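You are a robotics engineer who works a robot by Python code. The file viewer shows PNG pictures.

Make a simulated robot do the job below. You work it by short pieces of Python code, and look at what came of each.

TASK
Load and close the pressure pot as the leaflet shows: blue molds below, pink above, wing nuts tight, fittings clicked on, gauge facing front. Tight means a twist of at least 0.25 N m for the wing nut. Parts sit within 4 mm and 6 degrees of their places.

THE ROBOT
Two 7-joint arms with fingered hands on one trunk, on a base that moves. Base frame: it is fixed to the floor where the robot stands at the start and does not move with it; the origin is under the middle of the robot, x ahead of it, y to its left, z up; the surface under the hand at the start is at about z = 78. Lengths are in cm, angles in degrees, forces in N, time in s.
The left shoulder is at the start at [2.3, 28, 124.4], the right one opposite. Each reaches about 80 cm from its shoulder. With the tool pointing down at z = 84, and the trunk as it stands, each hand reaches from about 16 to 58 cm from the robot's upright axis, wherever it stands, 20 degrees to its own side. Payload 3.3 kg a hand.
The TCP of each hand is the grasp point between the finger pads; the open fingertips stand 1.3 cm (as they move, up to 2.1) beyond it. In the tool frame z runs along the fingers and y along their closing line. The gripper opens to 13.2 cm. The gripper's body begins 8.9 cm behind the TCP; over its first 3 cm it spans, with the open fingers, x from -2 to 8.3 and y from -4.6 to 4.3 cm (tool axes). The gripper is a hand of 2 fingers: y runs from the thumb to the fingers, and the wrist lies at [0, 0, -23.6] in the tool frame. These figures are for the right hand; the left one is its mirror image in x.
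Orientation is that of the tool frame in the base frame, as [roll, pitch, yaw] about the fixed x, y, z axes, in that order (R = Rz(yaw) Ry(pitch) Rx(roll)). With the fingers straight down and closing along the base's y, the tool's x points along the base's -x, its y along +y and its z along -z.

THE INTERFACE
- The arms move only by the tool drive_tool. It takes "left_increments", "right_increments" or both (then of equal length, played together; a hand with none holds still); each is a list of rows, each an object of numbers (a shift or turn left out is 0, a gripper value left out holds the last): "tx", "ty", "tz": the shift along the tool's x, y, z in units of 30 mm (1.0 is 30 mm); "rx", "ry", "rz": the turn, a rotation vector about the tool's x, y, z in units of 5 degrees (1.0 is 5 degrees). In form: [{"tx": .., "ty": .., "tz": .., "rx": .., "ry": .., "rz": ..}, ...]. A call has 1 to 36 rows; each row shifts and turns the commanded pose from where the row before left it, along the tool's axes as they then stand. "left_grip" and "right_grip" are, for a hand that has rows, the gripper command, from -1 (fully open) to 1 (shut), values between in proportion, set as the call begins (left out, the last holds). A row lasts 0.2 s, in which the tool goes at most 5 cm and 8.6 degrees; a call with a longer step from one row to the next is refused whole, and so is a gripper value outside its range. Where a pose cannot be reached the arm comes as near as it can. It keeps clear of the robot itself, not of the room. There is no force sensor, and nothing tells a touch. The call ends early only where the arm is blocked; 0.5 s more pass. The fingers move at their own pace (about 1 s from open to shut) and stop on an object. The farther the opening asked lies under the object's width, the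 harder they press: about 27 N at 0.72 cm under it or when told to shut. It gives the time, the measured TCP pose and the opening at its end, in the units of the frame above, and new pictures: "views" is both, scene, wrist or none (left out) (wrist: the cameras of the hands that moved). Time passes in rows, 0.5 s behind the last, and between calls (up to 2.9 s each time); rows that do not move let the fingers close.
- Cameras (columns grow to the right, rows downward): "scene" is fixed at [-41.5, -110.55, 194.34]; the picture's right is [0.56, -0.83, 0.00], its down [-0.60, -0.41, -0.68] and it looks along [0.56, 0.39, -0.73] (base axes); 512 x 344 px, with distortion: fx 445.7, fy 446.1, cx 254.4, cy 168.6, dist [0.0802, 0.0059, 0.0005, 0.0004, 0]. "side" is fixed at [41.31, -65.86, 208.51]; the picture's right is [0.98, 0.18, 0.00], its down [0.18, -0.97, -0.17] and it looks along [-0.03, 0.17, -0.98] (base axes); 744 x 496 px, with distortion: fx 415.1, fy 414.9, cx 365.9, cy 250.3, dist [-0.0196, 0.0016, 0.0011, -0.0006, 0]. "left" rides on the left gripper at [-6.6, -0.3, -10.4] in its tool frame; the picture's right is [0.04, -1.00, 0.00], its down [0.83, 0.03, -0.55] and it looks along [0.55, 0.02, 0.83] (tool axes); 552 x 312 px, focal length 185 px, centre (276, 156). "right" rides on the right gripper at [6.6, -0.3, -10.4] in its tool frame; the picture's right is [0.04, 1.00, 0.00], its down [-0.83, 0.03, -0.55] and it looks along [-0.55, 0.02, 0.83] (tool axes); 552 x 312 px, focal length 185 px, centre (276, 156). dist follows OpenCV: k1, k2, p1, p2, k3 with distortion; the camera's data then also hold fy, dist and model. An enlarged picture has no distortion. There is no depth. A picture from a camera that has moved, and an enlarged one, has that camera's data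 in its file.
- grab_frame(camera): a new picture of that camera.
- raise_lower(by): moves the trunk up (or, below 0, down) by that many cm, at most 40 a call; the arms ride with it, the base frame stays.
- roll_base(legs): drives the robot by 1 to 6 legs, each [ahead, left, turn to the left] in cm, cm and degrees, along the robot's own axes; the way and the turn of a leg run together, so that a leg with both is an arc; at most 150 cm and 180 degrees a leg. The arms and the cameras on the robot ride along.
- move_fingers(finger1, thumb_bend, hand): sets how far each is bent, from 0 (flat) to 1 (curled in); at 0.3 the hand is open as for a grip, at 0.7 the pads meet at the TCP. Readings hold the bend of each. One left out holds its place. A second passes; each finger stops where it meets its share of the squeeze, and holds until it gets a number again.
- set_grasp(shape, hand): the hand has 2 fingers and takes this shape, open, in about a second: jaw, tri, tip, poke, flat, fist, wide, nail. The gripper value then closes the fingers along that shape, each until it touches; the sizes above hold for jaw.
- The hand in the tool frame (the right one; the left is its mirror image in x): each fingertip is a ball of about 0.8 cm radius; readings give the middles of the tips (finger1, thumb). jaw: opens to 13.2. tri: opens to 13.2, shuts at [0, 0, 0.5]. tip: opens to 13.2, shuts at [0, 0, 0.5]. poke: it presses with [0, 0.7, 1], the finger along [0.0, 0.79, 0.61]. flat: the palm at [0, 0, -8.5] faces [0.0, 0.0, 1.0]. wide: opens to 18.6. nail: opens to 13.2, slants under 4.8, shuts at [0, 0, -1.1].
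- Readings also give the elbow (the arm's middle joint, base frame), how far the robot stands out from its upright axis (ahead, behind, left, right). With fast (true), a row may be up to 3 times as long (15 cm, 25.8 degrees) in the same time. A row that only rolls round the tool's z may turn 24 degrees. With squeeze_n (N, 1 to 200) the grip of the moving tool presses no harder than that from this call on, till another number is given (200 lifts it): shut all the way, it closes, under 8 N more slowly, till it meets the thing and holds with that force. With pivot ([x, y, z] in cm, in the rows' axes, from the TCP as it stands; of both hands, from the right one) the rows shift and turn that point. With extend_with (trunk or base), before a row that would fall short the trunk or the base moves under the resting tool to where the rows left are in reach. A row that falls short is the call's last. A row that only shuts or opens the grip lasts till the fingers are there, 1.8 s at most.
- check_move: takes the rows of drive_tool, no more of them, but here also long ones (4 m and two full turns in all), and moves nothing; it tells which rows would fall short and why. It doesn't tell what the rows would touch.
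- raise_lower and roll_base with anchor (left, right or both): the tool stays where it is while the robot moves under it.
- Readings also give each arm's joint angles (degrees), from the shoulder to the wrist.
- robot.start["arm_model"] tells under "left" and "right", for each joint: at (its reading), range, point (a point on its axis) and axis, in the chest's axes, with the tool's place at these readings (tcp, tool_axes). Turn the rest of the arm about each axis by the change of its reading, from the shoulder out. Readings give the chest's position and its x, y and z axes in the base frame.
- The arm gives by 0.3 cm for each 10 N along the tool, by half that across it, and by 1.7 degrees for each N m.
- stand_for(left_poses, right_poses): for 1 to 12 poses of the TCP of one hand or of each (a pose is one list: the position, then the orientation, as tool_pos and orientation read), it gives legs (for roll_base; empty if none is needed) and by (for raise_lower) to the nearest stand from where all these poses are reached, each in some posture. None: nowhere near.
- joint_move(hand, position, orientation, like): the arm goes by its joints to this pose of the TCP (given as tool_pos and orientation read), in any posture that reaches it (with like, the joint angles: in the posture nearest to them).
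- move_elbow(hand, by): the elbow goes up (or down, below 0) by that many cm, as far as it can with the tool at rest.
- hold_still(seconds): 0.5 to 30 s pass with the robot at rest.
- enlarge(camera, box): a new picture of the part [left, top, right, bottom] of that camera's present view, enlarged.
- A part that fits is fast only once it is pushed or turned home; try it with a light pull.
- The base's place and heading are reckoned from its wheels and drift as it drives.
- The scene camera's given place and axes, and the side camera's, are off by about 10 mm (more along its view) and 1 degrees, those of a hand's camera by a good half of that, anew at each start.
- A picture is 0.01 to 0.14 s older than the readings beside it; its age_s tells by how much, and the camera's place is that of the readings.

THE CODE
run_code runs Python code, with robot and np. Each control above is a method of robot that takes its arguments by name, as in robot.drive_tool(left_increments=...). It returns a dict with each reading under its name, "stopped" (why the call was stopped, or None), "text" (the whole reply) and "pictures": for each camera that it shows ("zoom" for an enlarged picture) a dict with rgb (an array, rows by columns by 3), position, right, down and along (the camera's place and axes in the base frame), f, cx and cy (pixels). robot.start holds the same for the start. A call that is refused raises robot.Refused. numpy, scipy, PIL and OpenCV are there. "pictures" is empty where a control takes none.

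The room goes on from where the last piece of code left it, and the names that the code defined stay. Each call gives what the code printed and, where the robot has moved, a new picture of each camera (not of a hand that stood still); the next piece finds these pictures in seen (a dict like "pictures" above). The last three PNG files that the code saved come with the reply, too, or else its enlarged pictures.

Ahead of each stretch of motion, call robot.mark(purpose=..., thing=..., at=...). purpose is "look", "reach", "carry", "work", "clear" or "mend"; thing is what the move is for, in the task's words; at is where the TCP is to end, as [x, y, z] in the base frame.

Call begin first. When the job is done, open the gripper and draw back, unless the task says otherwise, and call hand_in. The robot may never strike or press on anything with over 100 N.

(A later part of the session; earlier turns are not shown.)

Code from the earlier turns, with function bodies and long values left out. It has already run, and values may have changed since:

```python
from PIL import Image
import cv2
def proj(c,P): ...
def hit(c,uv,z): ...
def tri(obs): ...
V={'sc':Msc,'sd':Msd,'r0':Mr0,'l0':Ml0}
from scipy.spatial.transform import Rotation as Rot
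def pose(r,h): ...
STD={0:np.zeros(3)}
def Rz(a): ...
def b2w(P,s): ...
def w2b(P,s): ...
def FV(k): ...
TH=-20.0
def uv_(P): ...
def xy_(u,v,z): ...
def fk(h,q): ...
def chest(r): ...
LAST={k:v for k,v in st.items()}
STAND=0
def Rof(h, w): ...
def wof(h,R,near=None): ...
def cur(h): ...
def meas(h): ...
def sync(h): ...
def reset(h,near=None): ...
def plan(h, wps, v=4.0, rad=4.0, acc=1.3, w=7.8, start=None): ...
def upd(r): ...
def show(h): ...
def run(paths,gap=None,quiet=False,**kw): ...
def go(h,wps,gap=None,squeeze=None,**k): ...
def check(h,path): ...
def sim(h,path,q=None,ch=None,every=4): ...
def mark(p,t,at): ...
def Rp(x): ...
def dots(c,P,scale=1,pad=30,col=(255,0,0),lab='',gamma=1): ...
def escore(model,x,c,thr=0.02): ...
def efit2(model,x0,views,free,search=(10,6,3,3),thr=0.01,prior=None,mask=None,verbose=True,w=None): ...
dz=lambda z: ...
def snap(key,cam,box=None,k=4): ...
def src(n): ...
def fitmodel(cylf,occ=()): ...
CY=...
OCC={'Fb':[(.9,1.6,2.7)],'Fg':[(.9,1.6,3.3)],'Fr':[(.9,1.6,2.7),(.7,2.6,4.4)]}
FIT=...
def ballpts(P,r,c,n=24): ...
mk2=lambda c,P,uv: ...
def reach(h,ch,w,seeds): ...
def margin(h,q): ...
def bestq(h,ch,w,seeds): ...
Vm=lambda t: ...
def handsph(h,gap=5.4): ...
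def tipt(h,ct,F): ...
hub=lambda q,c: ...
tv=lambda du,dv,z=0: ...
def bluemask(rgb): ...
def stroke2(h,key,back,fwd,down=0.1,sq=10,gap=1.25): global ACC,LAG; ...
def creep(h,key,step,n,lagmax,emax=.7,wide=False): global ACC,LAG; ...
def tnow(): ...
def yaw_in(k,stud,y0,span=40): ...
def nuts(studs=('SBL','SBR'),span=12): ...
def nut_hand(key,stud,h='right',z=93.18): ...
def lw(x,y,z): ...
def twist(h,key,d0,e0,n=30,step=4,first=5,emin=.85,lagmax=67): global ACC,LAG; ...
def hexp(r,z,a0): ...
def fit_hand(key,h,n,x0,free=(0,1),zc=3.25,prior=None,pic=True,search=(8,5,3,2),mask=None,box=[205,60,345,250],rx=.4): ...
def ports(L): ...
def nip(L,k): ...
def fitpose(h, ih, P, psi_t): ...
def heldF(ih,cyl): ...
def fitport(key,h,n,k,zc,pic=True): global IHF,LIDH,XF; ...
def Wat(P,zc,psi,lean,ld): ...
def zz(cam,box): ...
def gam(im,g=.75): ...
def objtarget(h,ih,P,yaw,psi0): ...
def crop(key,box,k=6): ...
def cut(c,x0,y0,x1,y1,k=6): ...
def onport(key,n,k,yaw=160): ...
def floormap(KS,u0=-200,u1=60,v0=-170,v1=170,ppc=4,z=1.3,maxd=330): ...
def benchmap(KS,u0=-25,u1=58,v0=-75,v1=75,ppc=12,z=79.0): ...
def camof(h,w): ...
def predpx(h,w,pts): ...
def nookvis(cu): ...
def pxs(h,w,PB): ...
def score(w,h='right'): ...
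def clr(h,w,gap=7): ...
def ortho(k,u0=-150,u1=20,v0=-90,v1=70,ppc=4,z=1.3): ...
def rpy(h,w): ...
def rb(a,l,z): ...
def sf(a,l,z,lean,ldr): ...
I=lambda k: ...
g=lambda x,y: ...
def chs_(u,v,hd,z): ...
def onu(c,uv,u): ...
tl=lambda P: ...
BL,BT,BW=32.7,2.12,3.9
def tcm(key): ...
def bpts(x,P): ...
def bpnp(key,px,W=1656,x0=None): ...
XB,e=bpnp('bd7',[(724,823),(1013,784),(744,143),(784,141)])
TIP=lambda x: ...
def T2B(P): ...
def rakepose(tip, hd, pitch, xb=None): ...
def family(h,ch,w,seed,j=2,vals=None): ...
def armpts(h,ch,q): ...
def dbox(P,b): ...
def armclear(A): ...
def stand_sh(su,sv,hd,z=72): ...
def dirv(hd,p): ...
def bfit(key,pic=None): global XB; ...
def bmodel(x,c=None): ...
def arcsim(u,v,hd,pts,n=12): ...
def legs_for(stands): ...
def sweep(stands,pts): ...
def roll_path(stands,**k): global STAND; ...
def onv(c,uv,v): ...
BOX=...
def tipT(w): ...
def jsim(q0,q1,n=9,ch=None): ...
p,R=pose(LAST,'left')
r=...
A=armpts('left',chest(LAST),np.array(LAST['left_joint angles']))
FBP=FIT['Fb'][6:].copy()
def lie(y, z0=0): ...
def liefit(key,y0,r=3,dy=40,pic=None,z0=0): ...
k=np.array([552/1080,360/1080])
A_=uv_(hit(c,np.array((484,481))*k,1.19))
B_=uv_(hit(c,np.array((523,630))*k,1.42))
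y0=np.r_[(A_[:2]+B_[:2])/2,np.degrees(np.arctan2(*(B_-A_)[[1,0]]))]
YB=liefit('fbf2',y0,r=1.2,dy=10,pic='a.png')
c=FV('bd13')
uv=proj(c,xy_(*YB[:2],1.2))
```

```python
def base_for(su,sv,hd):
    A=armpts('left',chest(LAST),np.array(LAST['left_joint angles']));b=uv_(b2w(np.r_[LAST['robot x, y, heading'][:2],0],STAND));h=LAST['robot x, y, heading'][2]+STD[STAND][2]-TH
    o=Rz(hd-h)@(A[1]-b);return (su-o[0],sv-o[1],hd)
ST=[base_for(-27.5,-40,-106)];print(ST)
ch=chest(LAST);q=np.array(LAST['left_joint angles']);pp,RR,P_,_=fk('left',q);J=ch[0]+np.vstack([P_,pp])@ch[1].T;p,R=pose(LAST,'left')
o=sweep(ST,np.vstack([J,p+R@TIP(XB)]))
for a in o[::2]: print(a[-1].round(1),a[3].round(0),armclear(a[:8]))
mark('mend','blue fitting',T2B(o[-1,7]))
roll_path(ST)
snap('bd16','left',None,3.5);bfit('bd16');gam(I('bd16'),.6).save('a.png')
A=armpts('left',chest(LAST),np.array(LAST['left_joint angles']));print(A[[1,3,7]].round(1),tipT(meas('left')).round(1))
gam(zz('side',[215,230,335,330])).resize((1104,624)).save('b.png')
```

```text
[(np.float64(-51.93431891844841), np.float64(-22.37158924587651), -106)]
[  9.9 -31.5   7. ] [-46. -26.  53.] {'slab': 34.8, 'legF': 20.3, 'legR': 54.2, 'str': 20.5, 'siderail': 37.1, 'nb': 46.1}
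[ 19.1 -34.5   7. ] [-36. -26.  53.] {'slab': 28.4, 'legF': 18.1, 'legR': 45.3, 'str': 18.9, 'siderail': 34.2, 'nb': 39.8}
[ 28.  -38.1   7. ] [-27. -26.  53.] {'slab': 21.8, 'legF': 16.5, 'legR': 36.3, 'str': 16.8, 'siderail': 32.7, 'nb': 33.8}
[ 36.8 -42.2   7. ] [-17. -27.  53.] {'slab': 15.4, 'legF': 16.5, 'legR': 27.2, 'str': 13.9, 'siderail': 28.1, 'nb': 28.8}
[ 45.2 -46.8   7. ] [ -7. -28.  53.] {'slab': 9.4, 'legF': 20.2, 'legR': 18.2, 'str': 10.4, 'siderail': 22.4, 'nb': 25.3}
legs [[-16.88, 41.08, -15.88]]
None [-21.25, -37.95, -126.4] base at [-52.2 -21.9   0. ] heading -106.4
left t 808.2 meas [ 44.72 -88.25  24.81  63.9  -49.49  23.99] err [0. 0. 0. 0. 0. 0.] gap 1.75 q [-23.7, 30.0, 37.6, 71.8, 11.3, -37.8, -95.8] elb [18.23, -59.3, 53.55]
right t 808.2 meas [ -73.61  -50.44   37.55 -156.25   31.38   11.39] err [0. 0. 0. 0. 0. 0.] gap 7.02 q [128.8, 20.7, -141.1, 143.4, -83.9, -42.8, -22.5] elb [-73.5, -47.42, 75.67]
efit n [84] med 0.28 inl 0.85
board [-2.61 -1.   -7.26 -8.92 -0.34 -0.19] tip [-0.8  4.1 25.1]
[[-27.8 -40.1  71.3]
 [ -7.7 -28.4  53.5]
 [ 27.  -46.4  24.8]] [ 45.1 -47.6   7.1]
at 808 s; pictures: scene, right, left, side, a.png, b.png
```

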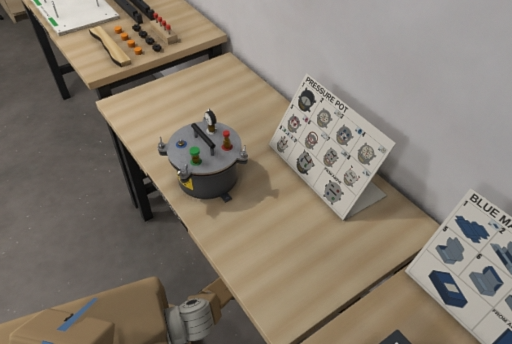

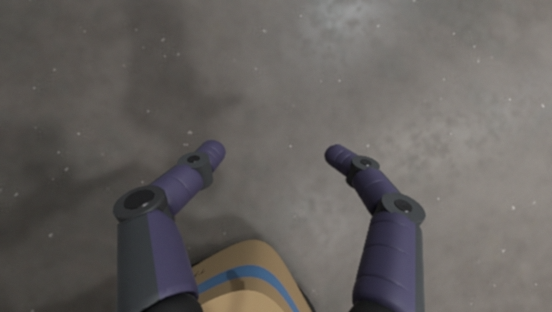

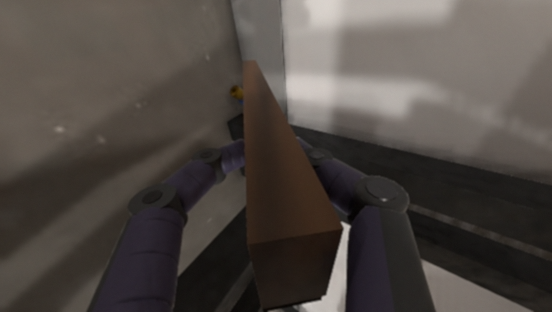

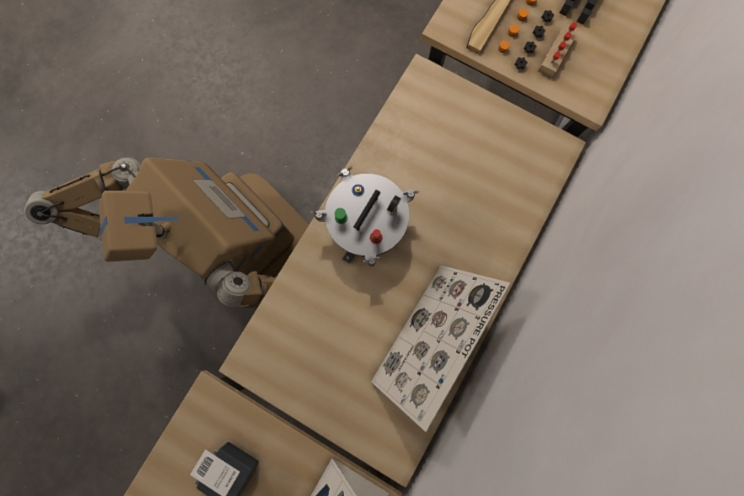

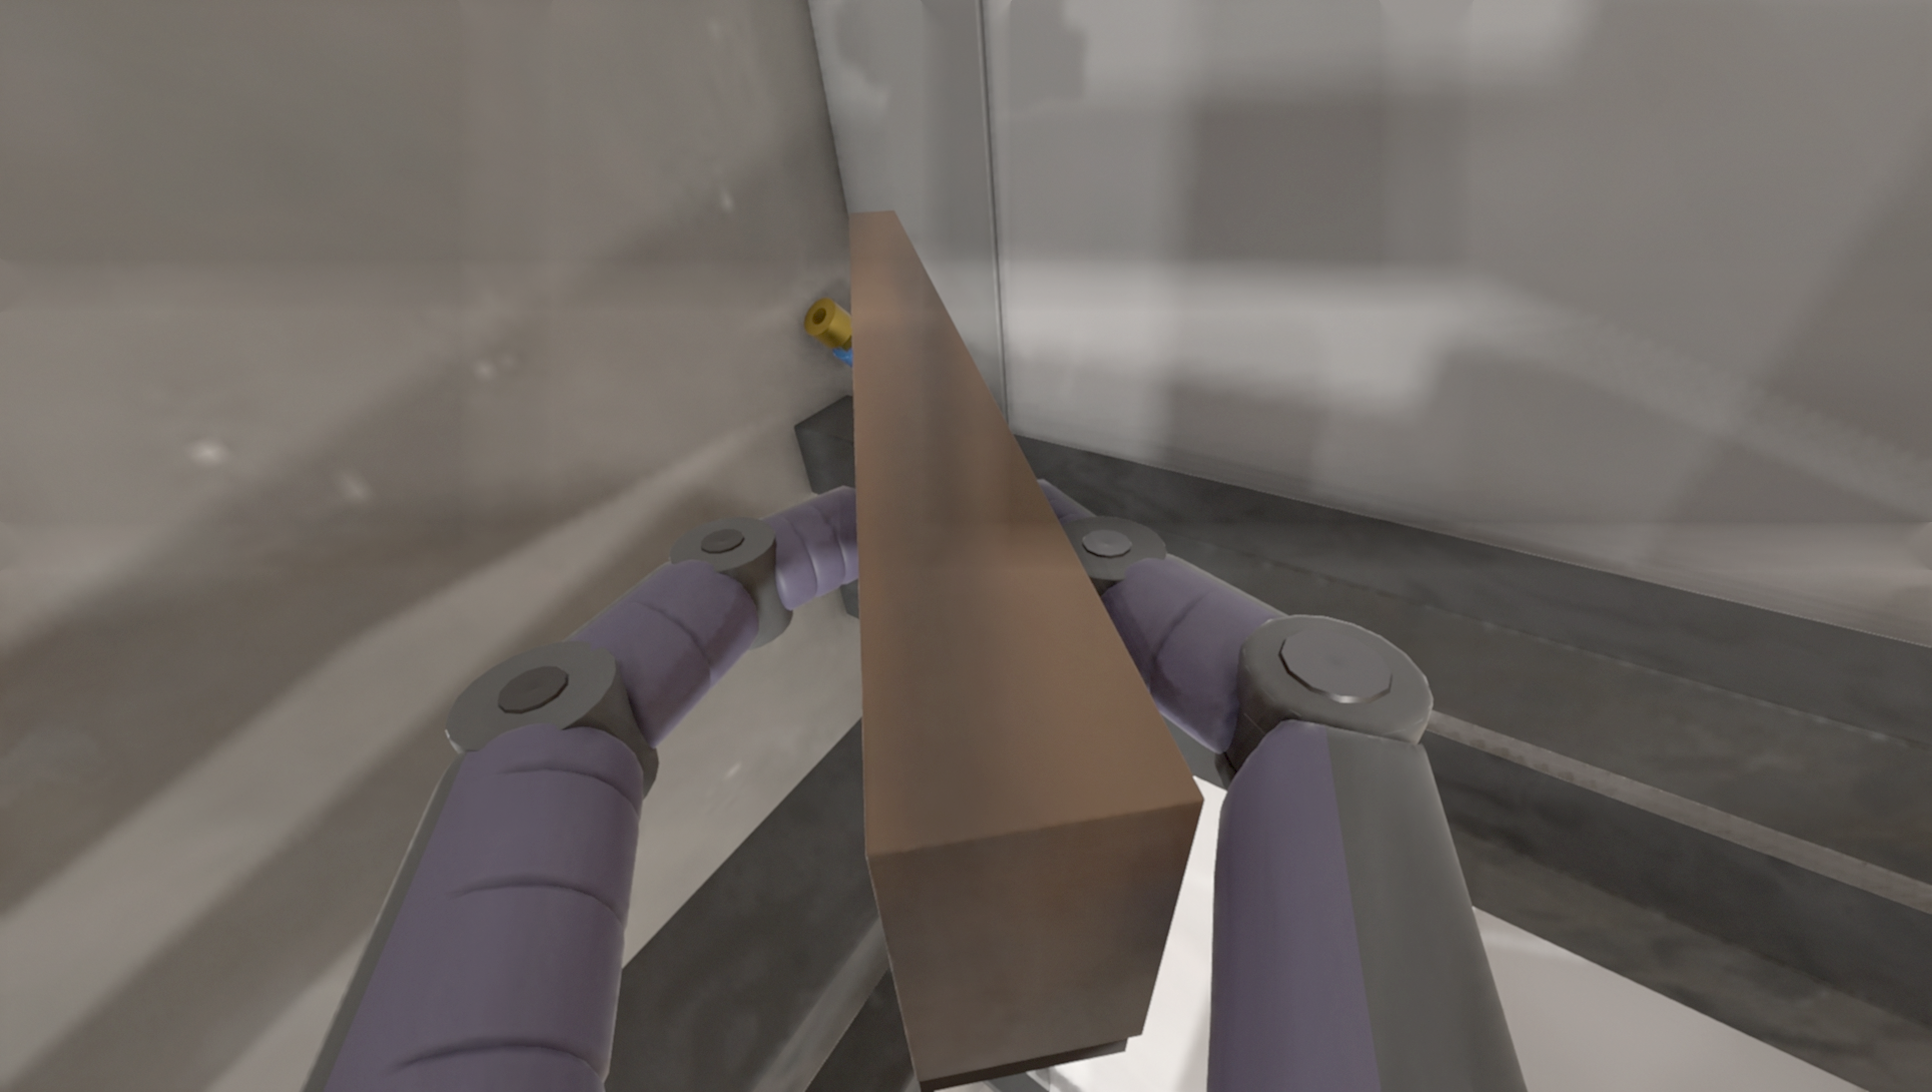

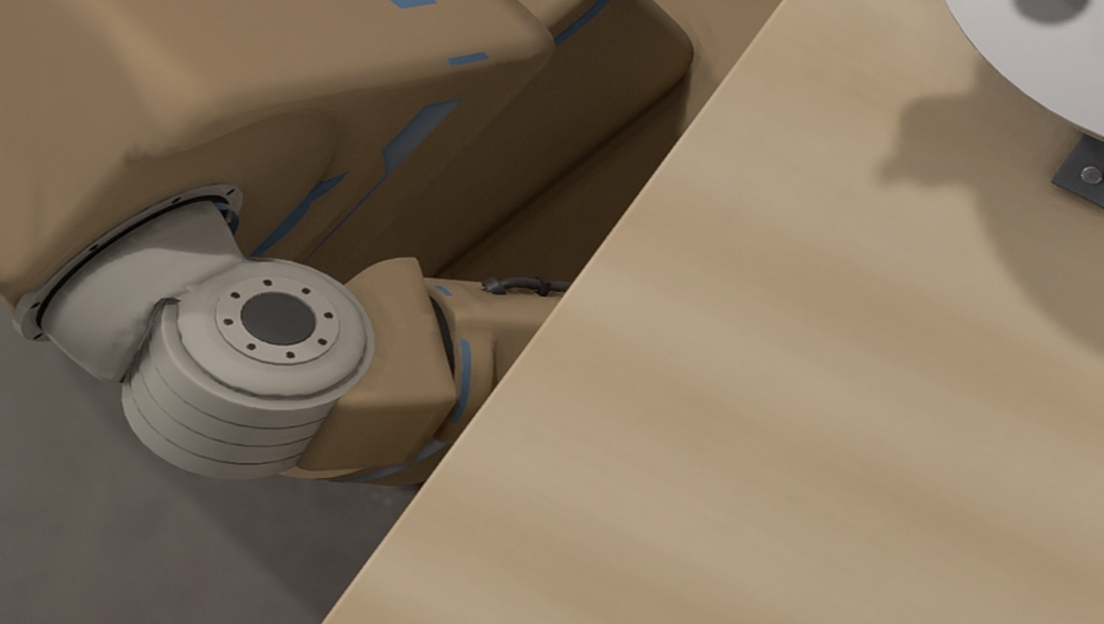

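```python
c=FV('bd16');k=c['rgb'].shape[1]/1932
E=uv_(hit(c,np.array((820,317))*k,1.19));print('sleeve end',E.round(2))
print('skirting',[uv_(hit(c,np.array(p)*k,0)).round(2) for p in[(808,2),(832,130),(848,210)]],'leg',[uv_(hit(c,np.array(p)*k,0)).round(2) for p in[(794,427),(847,395),(811,492)]])
print('skirt top',[uv_(onu(c,np.array(p)*k,50.5)).round(2) for p in[(980,2),(1005,425)]])
p,e=tri([(c,np.array((820,317))*k),(FV('fbf2'),np.array((484*552/1080,481/3)))]);print(uv_(p),e)
ch=chest(LAST)
for sh_ in (0,2,3):
    ch2=(ch[0]+w2b(xy_(sh_,0,0),STAND)-w2b(xy_(0,0,0),STAND),ch[1])
    for hd in(-10,-16):
        w=rakepose((49.5,-53.5,2.6),hd,42);qs=family('left',ch2,w,[np.array(LAST['left_joint angles'])],vals=[38]);print(sh_,hd,[(q.round(0),armclear(armpts('left',ch2,q))) for q in qs])
```

```text
sleeve end [ 45.8  -51.54   1.19]
skirting [array([ 50.93, -37.41,   0.  ]), array([ 50.87, -42.92,   0.  ]), array([ 50.91, -46.99,   0.  ])] leg [array([ 42.69, -57.45,   0.  ]), array([ 47.52, -57.44,   0.  ]), array([ 42.52, -62.17,   0.  ])]
skirt top [array([ 50.5 , -38.51,  10.72]), array([ 50.5 , -58.88,  10.43])]
[ 45.63393238 -51.28819848   1.39283436] [0.17 0.17]
0 -10 [(array([   5.,   37.,   38.,   29.,   12.,  -11., -113.]), {'slab': 10.3, 'legF': 15.2, 'legR': 12.7, 'str': 6.0, 'siderail': 19.1, 'nb': 25.2})]
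0 -16 [(array([   0.,   37.,   38.,   26.,    9.,   -2., -112.]), {'slab': 10.1, 'legF': 17.6, 'legR': 13.3, 'str': 7.9, 'siderail': 19.7, 'nb': 25.2})]
2 -10 [(array([  -0.,   32.,   38.,   42.,   15.,  -18., -113.]), {'slab': 8.9, 'legF': 17.2, 'legR': 12.7, 'str': 6.0, 'siderail': 19.9, 'nb': 24.8})]
2 -16 [(array([  -6.,   32.,   38.,   41.,   11.,  -10., -111.]), {'slab': 8.7, 'legF': 19.8, 'legR': 13.3, 'str': 7.9, 'siderail': 20.5, 'nb': 24.8})]
3 -10 [(array([  -2.,   30.,   38.,   47.,   16.,  -20., -114.]), {'slab': 8.1, 'legF': 17.8, 'legR': 12.7, 'str': 6.0, 'siderail': 19.9, 'nb': 24.6})]
3 -16 [(array([  -8.,   30.,   38.,   46.,   13.,  -12., -111.]), {'slab': 8.0, 'legF': 19.9, 'legR': 13.3, 'str': 7.9, 'siderail': 20.3, 'nb': 24.6})]
at 808 s; pictures: none, as the robot has not moved
```

```python
BOX.update({'legR':([42.4,-62,0],[47.4,-57.3,74.5]),'str':([-12,-62,22.5],[47,-57.2,28]),'wall':([50.6,-200,0],[60,200,100])})
def handclear(w):
    S=handsph('left',2.0);P=uv_(b2w(w[:3]+S[:,:3]@Rof('left',w[3:]).T,STAND));return {k:round(float((dbox(P,b)-S[:,3]).min()),1) for k,b in BOX.items() if (dbox(P,b)-S[:,3]).min()<6}
def corners(w=None,xb=None):
    xb=XB if xb is None else xb;p,R=pose(LAST,'left') if w is None else (w[:3],Rof('left',w[3:]))
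    return uv_(b2w(p+bpts(xb,[(0,BT/2,BL),(BW,BT/2,BL),(0,-BT/2,BL),(BW,-BT/2,BL)])@R.T,STAND))   # lower left, lower right, upper left, upper right
def status(key,pic='a.png',box=[195,20,315,150]):
    snap(key,'left',None,3.5);bfit(key);A=armpts('left',chest(LAST),np.array(LAST['left_joint angles']))
    print('corners',corners().round(2).tolist(),'elbow',A[3].round(0),armclear(A),handclear(meas('left')))
    snap(key+'z','left',box,6);im=gam(I(key+'z'),.55);im.resize((int(im.width*1.3),int(im.height*1.3)),Image.BICUBIC).save(pic)
sync('left')
WH=rakepose((47.7,-53.4,5.4),-6,41);print(handclear(WH),corners(WH).round(1))
pl=plan('left',[WH],v=1.5,w=3,acc=.6);r=check('left',pl);print(sim('left',pl,every=0).round(0))
assert 'every row' in r['text']
mark('mend','blue fitting',WH)
run({'left':pl},squeeze_n=22);status('bd17')
```

```text
{'str': 1.5} [[ 47.2 -51.4   4.6]
 [ 46.8 -55.3   4.6]
 [ 48.6 -51.5   6.2]
 [ 48.2 -55.4   6.2]]
check 6 every row is in reach
left fingertips at the last pose, as now bent (base frame): [[44.0, -93.8, 20.4], [45.5, -94.5, 23.2]]
[ -7.  37.  27.  52.  17. -33. -98.]
left t 810.4 meas [ 44.46 -93.95  21.89  63.73 -51.99  25.26] err [ 0.02  0.06 -0.26  0.06 -0.08 -0.44] gap 1.75 q [-7.1, 37.0, 26.7, 51.3, 16.4, -32.4, -97.0] elb [16.02, -66.38, 50.75]
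efit n [80] med 0.24 inl 0.94
board [-2.61 -1.06 -7.26 -9.41 -0.47 -0.32] tip [-0.9  4.3 25. ]
corners [[47.02, -51.07, 4.16], [46.64, -54.95, 4.14], [48.42, -51.22, 5.75], [48.04, -55.1, 5.73]] elbow [ -7. -36.  51.] {'slab': 9.8, 'legF': 16.1, 'legR': 14.6, 'str': 5.4, 'siderail': 20.5, 'nb': 25.2, 'wall': 21.8} {'str': 1.4}
at 810 s; pictures: scene, left, side, a.png
```

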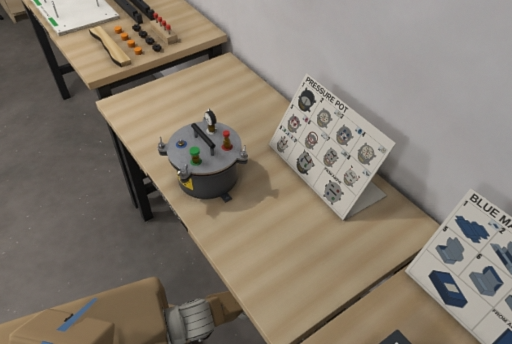

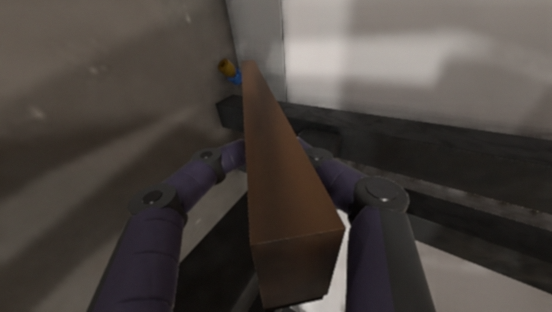

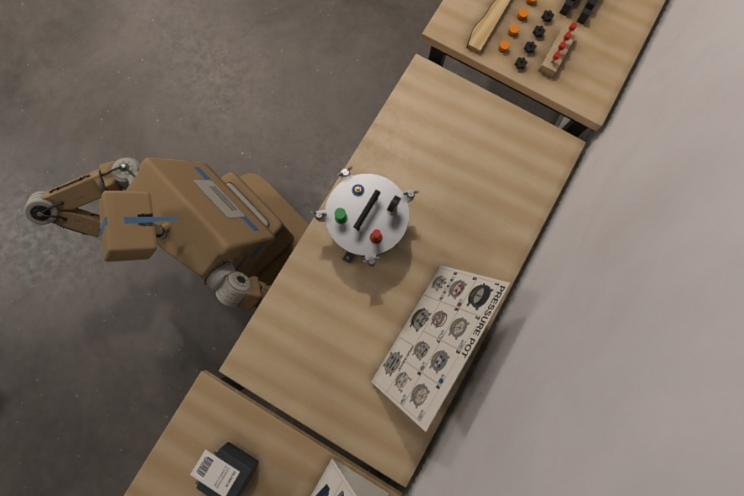

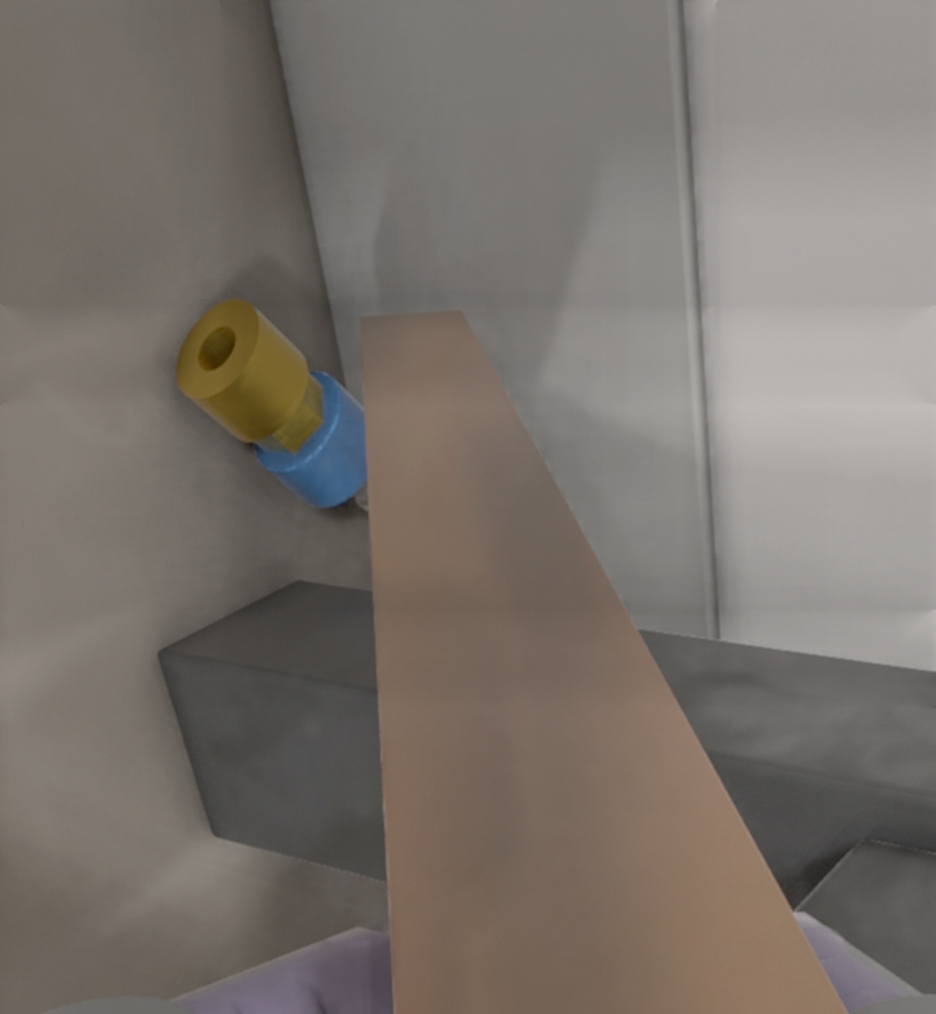

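```python
def liefit2(key,y0,r=.6,dy=10,pic='a.png',zfree=True,z0=0.):
    c=FV(key);hull=None
    if V[key]['name']=='left' and BOARD:
        p,R=V[key]['tool'];P=b2w(p+bpts(XB,[(a,b,z) for a in(0,BW+.3) for b in(-BT/2,BT/2) for z in(9,BL)])@R.T,V[key]['stand']);hull=cv2.convexHull(proj(c,P).astype(np.float32))
    def mkm(y):
        m=fitmodel(CY['Fb'],OCC['Fb']);uv=proj(c,m(lie(y,y[3]),c)[0]);k=np.ones(len(uv),bool) if hull is None else np.array([cv2.pointPolygonTest(hull,(float(a),float(b)),True)<-5 for a,b in uv])
        return lambda y,c_=None:tuple(a[k] for a in m(lie(y,y[3]),c))
    y0=np.r_[y0[:3],z0]
    for step,rr,da,ra in[(.2,r,5,dy),(.07,.21,2,4)]:
        mm=mkm(y0);y0=max(((escore(mm,y0+[i,j,a,0],c),tuple(y0+[i,j,a,0])) for i in np.arange(-rr,rr+.01,step) for j in np.arange(-rr,rr+.01,step) for a in np.arange(-ra,ra+.1,da)))[1];y0=np.array(y0)
    mm=mkm(y0);y=efit2(mm,y0,[c],[0,1,2]+[3]*zfree,search=(4,3,2),thr=.004);print(key,'fitting at',y.round(2))
    if pic: dots(c,mm(y)[0],700,pad=60,gamma=.55).save(pic)
    return y
BOARD=True
YB=liefit2('bd17z',[47.7,-53.6,-48])
c=FV('bd17z');k=1/1.3
for z in (0,YB[3]):
    print(z,'skirting',[uv_(hit(c,np.array(p)*k,z)).round(2) for p in[(271,3),(310,200),(343,380)]],'leg',[uv_(hit(c,np.array(p)*k,z)).round(2) for p in[(159,654),(298,581)]])
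x=lie(YB,YB[3]);print([uv_(x[:3]+Rp(x)@[0,0,z]).round(2) for z in(0,2.6,4.1,6.1)])
```

```text
efit n [150] med 0.51 inl 0.76
bd17z fitting at [ 47.34 -53.64 -48.43   0.25]
0 skirting [array([ 50.7, -45.7,  -0. ]), array([ 50.64, -49.46,   0.  ]), array([ 50.49, -53.38,   0.  ])] leg [array([ 42.54, -57.37,   0.  ]), array([ 47.37, -57.38,   0.  ])]
0.2459974880374935 skirting [array([ 50.44, -45.69,   0.25]), array([ 50.38, -49.42,   0.25]), array([ 50.24, -53.31,   0.25])] leg [array([ 42.36, -57.26,   0.25]), array([ 47.14, -57.27,   0.25])]
[array([ 45.35, -51.4 ,   1.44]), array([ 47.08, -53.34,   1.54]), array([ 48.07, -54.46,   1.59]), array([ 49.4 , -55.96,   1.67])]
at 810 s; pictures: a.png
```

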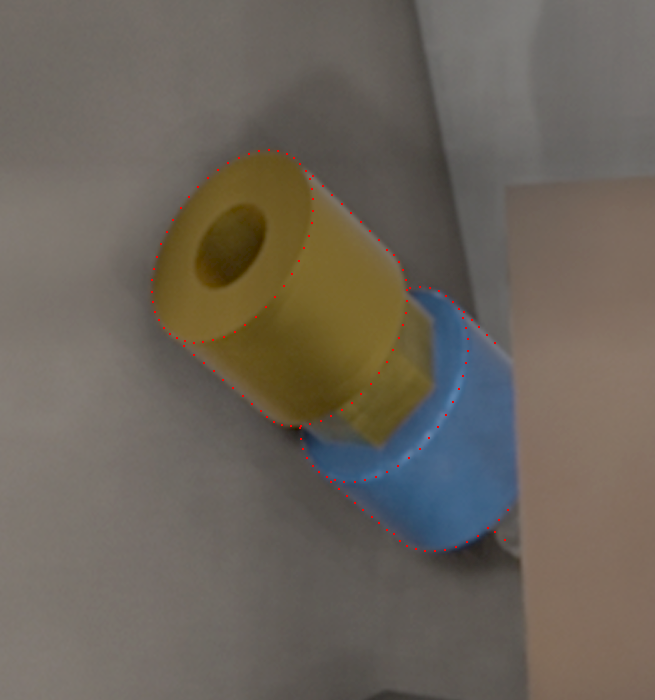

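```python
ZF=0.25
def dT(du,dv,dz_): return np.r_[T2B((du,dv,0))-T2B((0,0,0))+[0,0,dz_],0,0,0]
def pitchw(w,deg):   # pitch the tool down about the TCP
    R=Rof('left',w[3:]);ax=np.cross([0,0,1.],R[:,2]);R2=Rot.from_rotvec(ax/np.linalg.norm(ax)*np.radians(deg)).as_matrix()@R;return np.r_[w[:3],wof('left',R2,w[3])]
C=corners();w0=cur('left')
w1=w0+dT(50.05-C[2,0],-52.5-C[0,1],3.35-C[0,2]);w2=w1+dz(-.65);w3=pitchw(w2,3.5)
pl=plan('left',[(w1,.8),(w2,.3),(w3,.3)],v=1,w=2.5,acc=.5,rad=.2);r=check('left',pl);print(sim('left',pl,every=0).round(0),Rof('left',w3[3:])[:,2],Rof('left',w2[3:])[:,2])
assert 'every row' in r['text']
mark('mend','blue fitting',w3)
run({'left':pl},squeeze_n=26);status('bd18')
```

```text
check 10 every row is in reach
left fingertips at the last pose, as now bent (base frame): [[44.9, -95.6, 18.9], [46.6, -96.4, 21.7]]
[  2.  41.  25.  37.  10. -26. -96.] [ 0.72887583 -0.36087583 -0.58181497] [ 0.75934743 -0.37596271 -0.5310777 ]
left t 812.7 meas [ 45.51 -96.09  20.71  63.75 -48.83  24.21] err [ 0.03 -0.18  0.02  0.08 -0.06  0.06] gap 1.76 q [1.2, 41.6, 25.2, 36.9, 9.2, -25.6, -95.3] elb [15.06, -70.4, 51.14]
efit n [83] med 0.43 inl 0.7
board [-2.71 -0.62 -7.33 -6.42 -0.17 -0.21] tip [-0.8  3.  25.2]
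corners [[48.57, -52.96, 2.83], [48.16, -56.83, 2.84], [49.98, -53.1, 4.41], [49.57, -56.98, 4.42]] elbow [ -7. -40.  51.] {'slab': 9.8, 'legF': 14.9, 'legR': 12.7, 'str': 4.2, 'siderail': 18.7, 'nb': 25.2, 'wall': 20.2} {'str': -0.3}
at 813 s; pictures: scene, left, side, a.png
```

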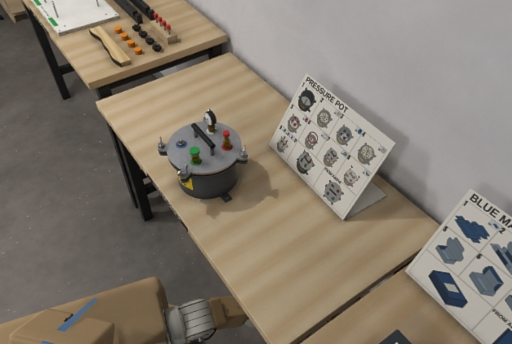

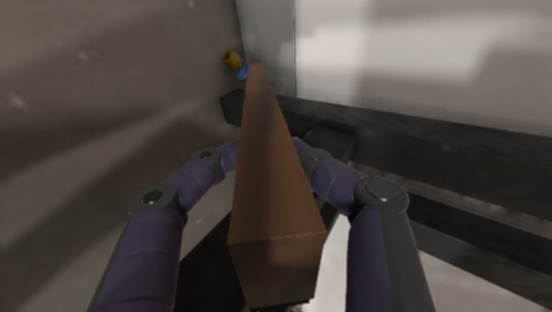

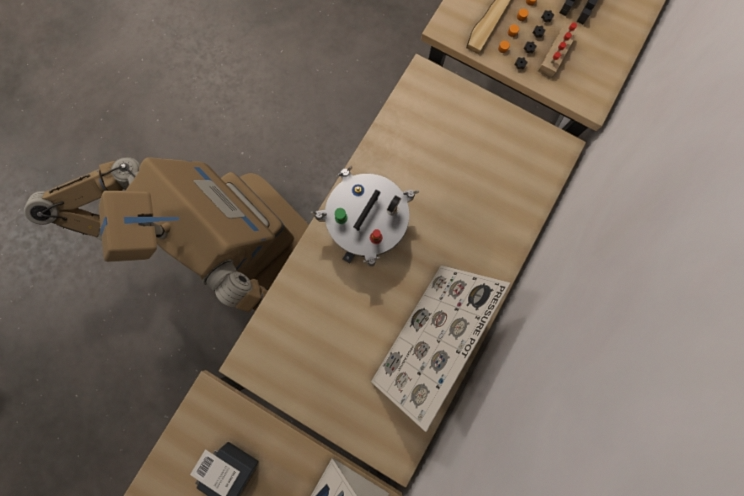

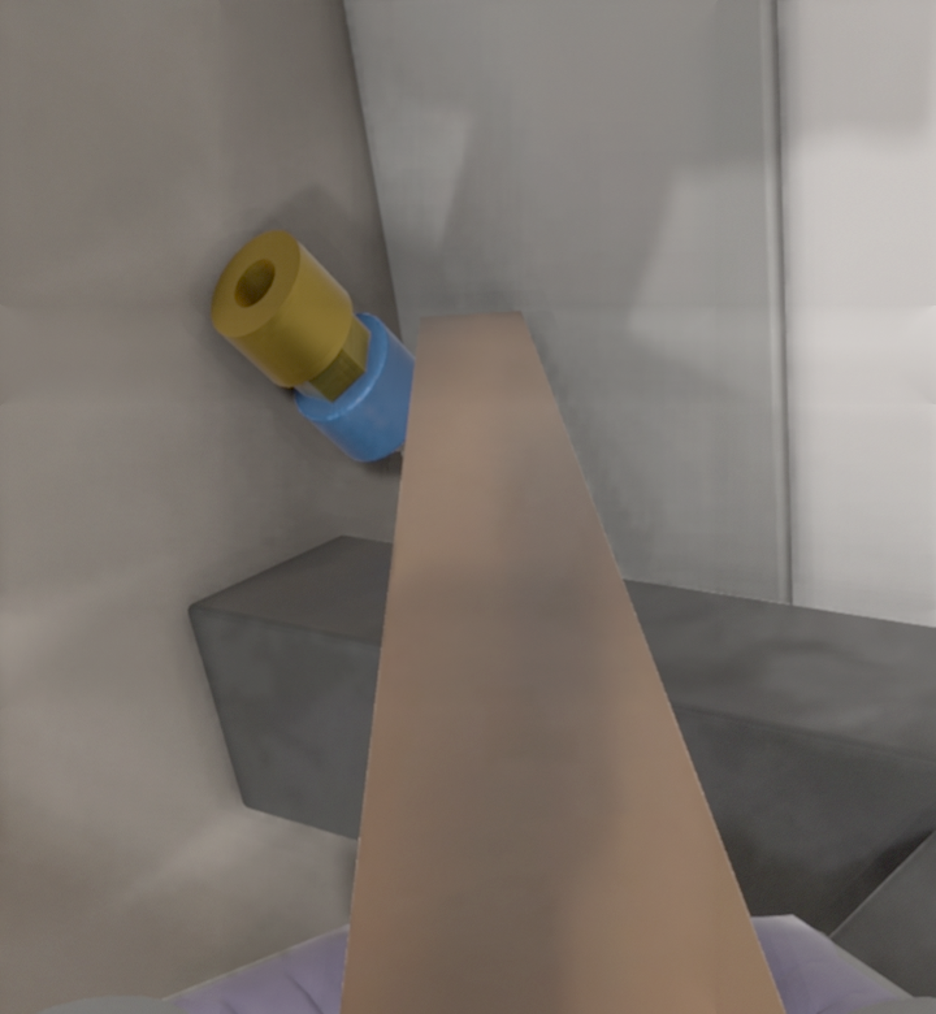

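```python
import inspect
status('r0')
y=liefit2('r0z',YB[:3],r=.6,z0=ZF,pic='b.png')
im=gam(I('r0'),.55);im.save('c.png');print(im.size)
print(cur('left'),meas('left'))
```

```text
efit n [84] med 0.37 inl 0.84
board [-2.62 -0.64 -7.27 -6.3  -0.7   0.29] tip [-1.1  3.  25.2]
corners [[48.7, -52.73, 2.86], [48.3, -56.61, 2.83], [50.11, -52.89, 4.44], [49.7, -56.77, 4.41]] elbow [ -7. -40.  51.] {'slab': 9.8, 'legF': 14.9, 'legR': 12.7, 'str': 4.2, 'siderail': 18.7, 'nb': 25.2, 'wall': 20.2} {'str': -0.3}
efit n [149] med 0.26 inl 0.89
r0z fitting at [ 47.34 -53.97 -48.92   0.39]
(1932, 1092)
[ 45.48281686 -95.9147637   20.68991721  63.67619488 -48.77121502  24.14725774] [ 45.51       -96.09        20.71        63.75150339 -48.82846657  24.20821425]
at 813 s; pictures: a.png, b.png, c.png
```

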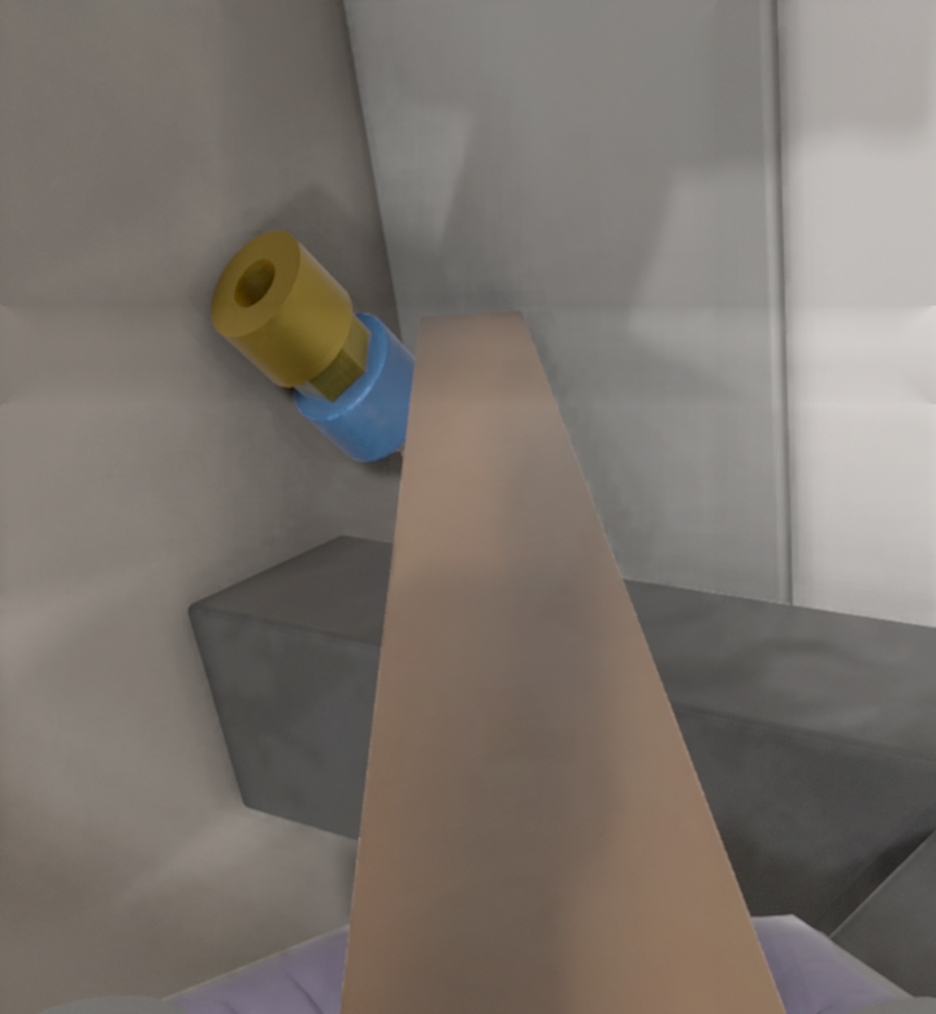

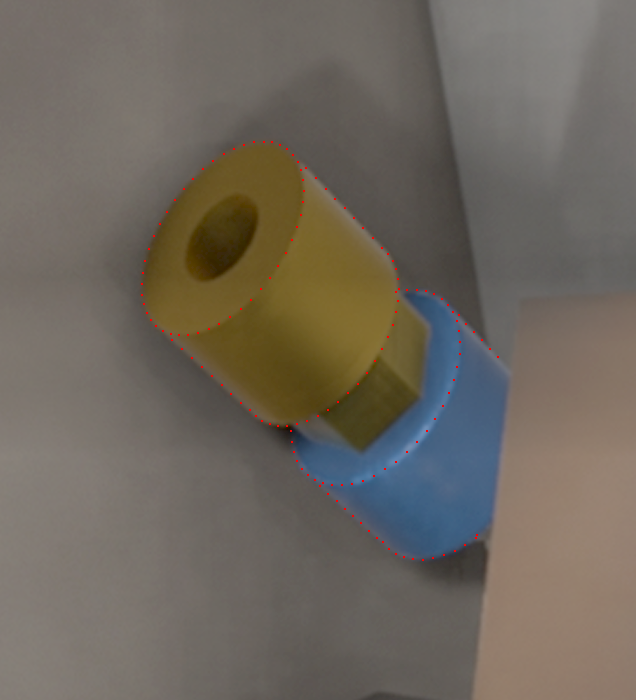

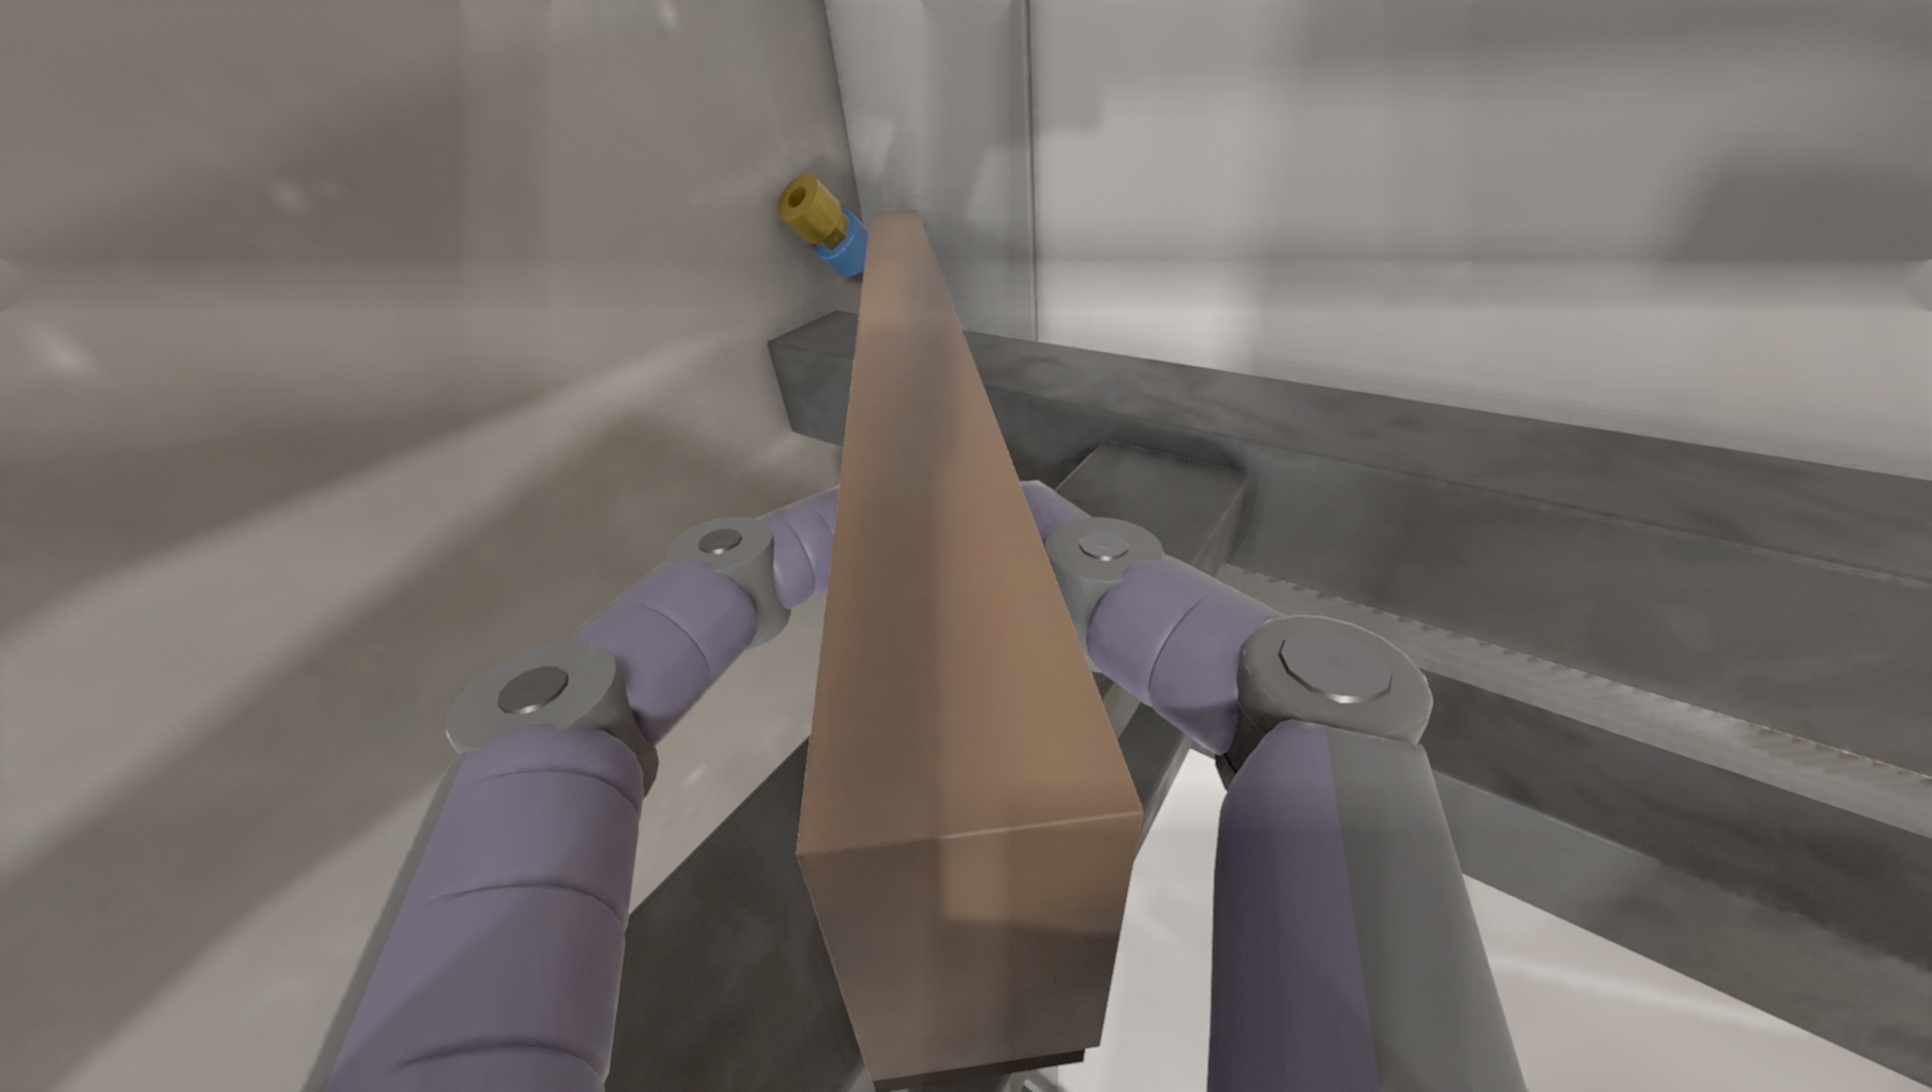

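```python
a=np.radians(135);w=cur('left')+dT(3*np.cos(a),3*np.sin(a),0)
mark('mend','blue fitting',w)
go('left',[w],squeeze=26,v=.6)
status('r1')
y=liefit2('r1z',YB[:3]+[-.8,.8,0],r=2.2,z0=ZF,pic='b.png',dy=15)
```

```text
left t 814.2 meas [ 44.28 -93.    20.64  63.7  -48.86  24.15] err [ 0.07  0.2  -0.05  0.02 -0.09  0.  ] gap 1.84 q [-8.0, 37.0, 27.7, 50.7, 11.7, -31.2, -94.4] elb [16.62, -66.21, 50.84]
efit n [84] med 0.48 inl 0.87
board [-2.66 -0.61 -7.3  -6.5  -0.22  0.4 ] tip [-0.9  3.1 25.2]
corners [[46.36, -50.42, 2.71], [45.92, -54.3, 2.68], [47.77, -50.59, 4.29], [47.33, -54.47, 4.26]] elbow [ -7. -36.  51.] {'slab': 9.8, 'legF': 16.8, 'legR': 15.4, 'str': 6.3, 'siderail': 20.6, 'nb': 25.2, 'wall': 22.3} {'str': 2.2}
efit n [71] med 0.24 inl 0.86
r1z fitting at [ 47.55 -53.71 -49.06   0.06]
at 814 s; pictures: scene, left, side, a.png, b.png
```

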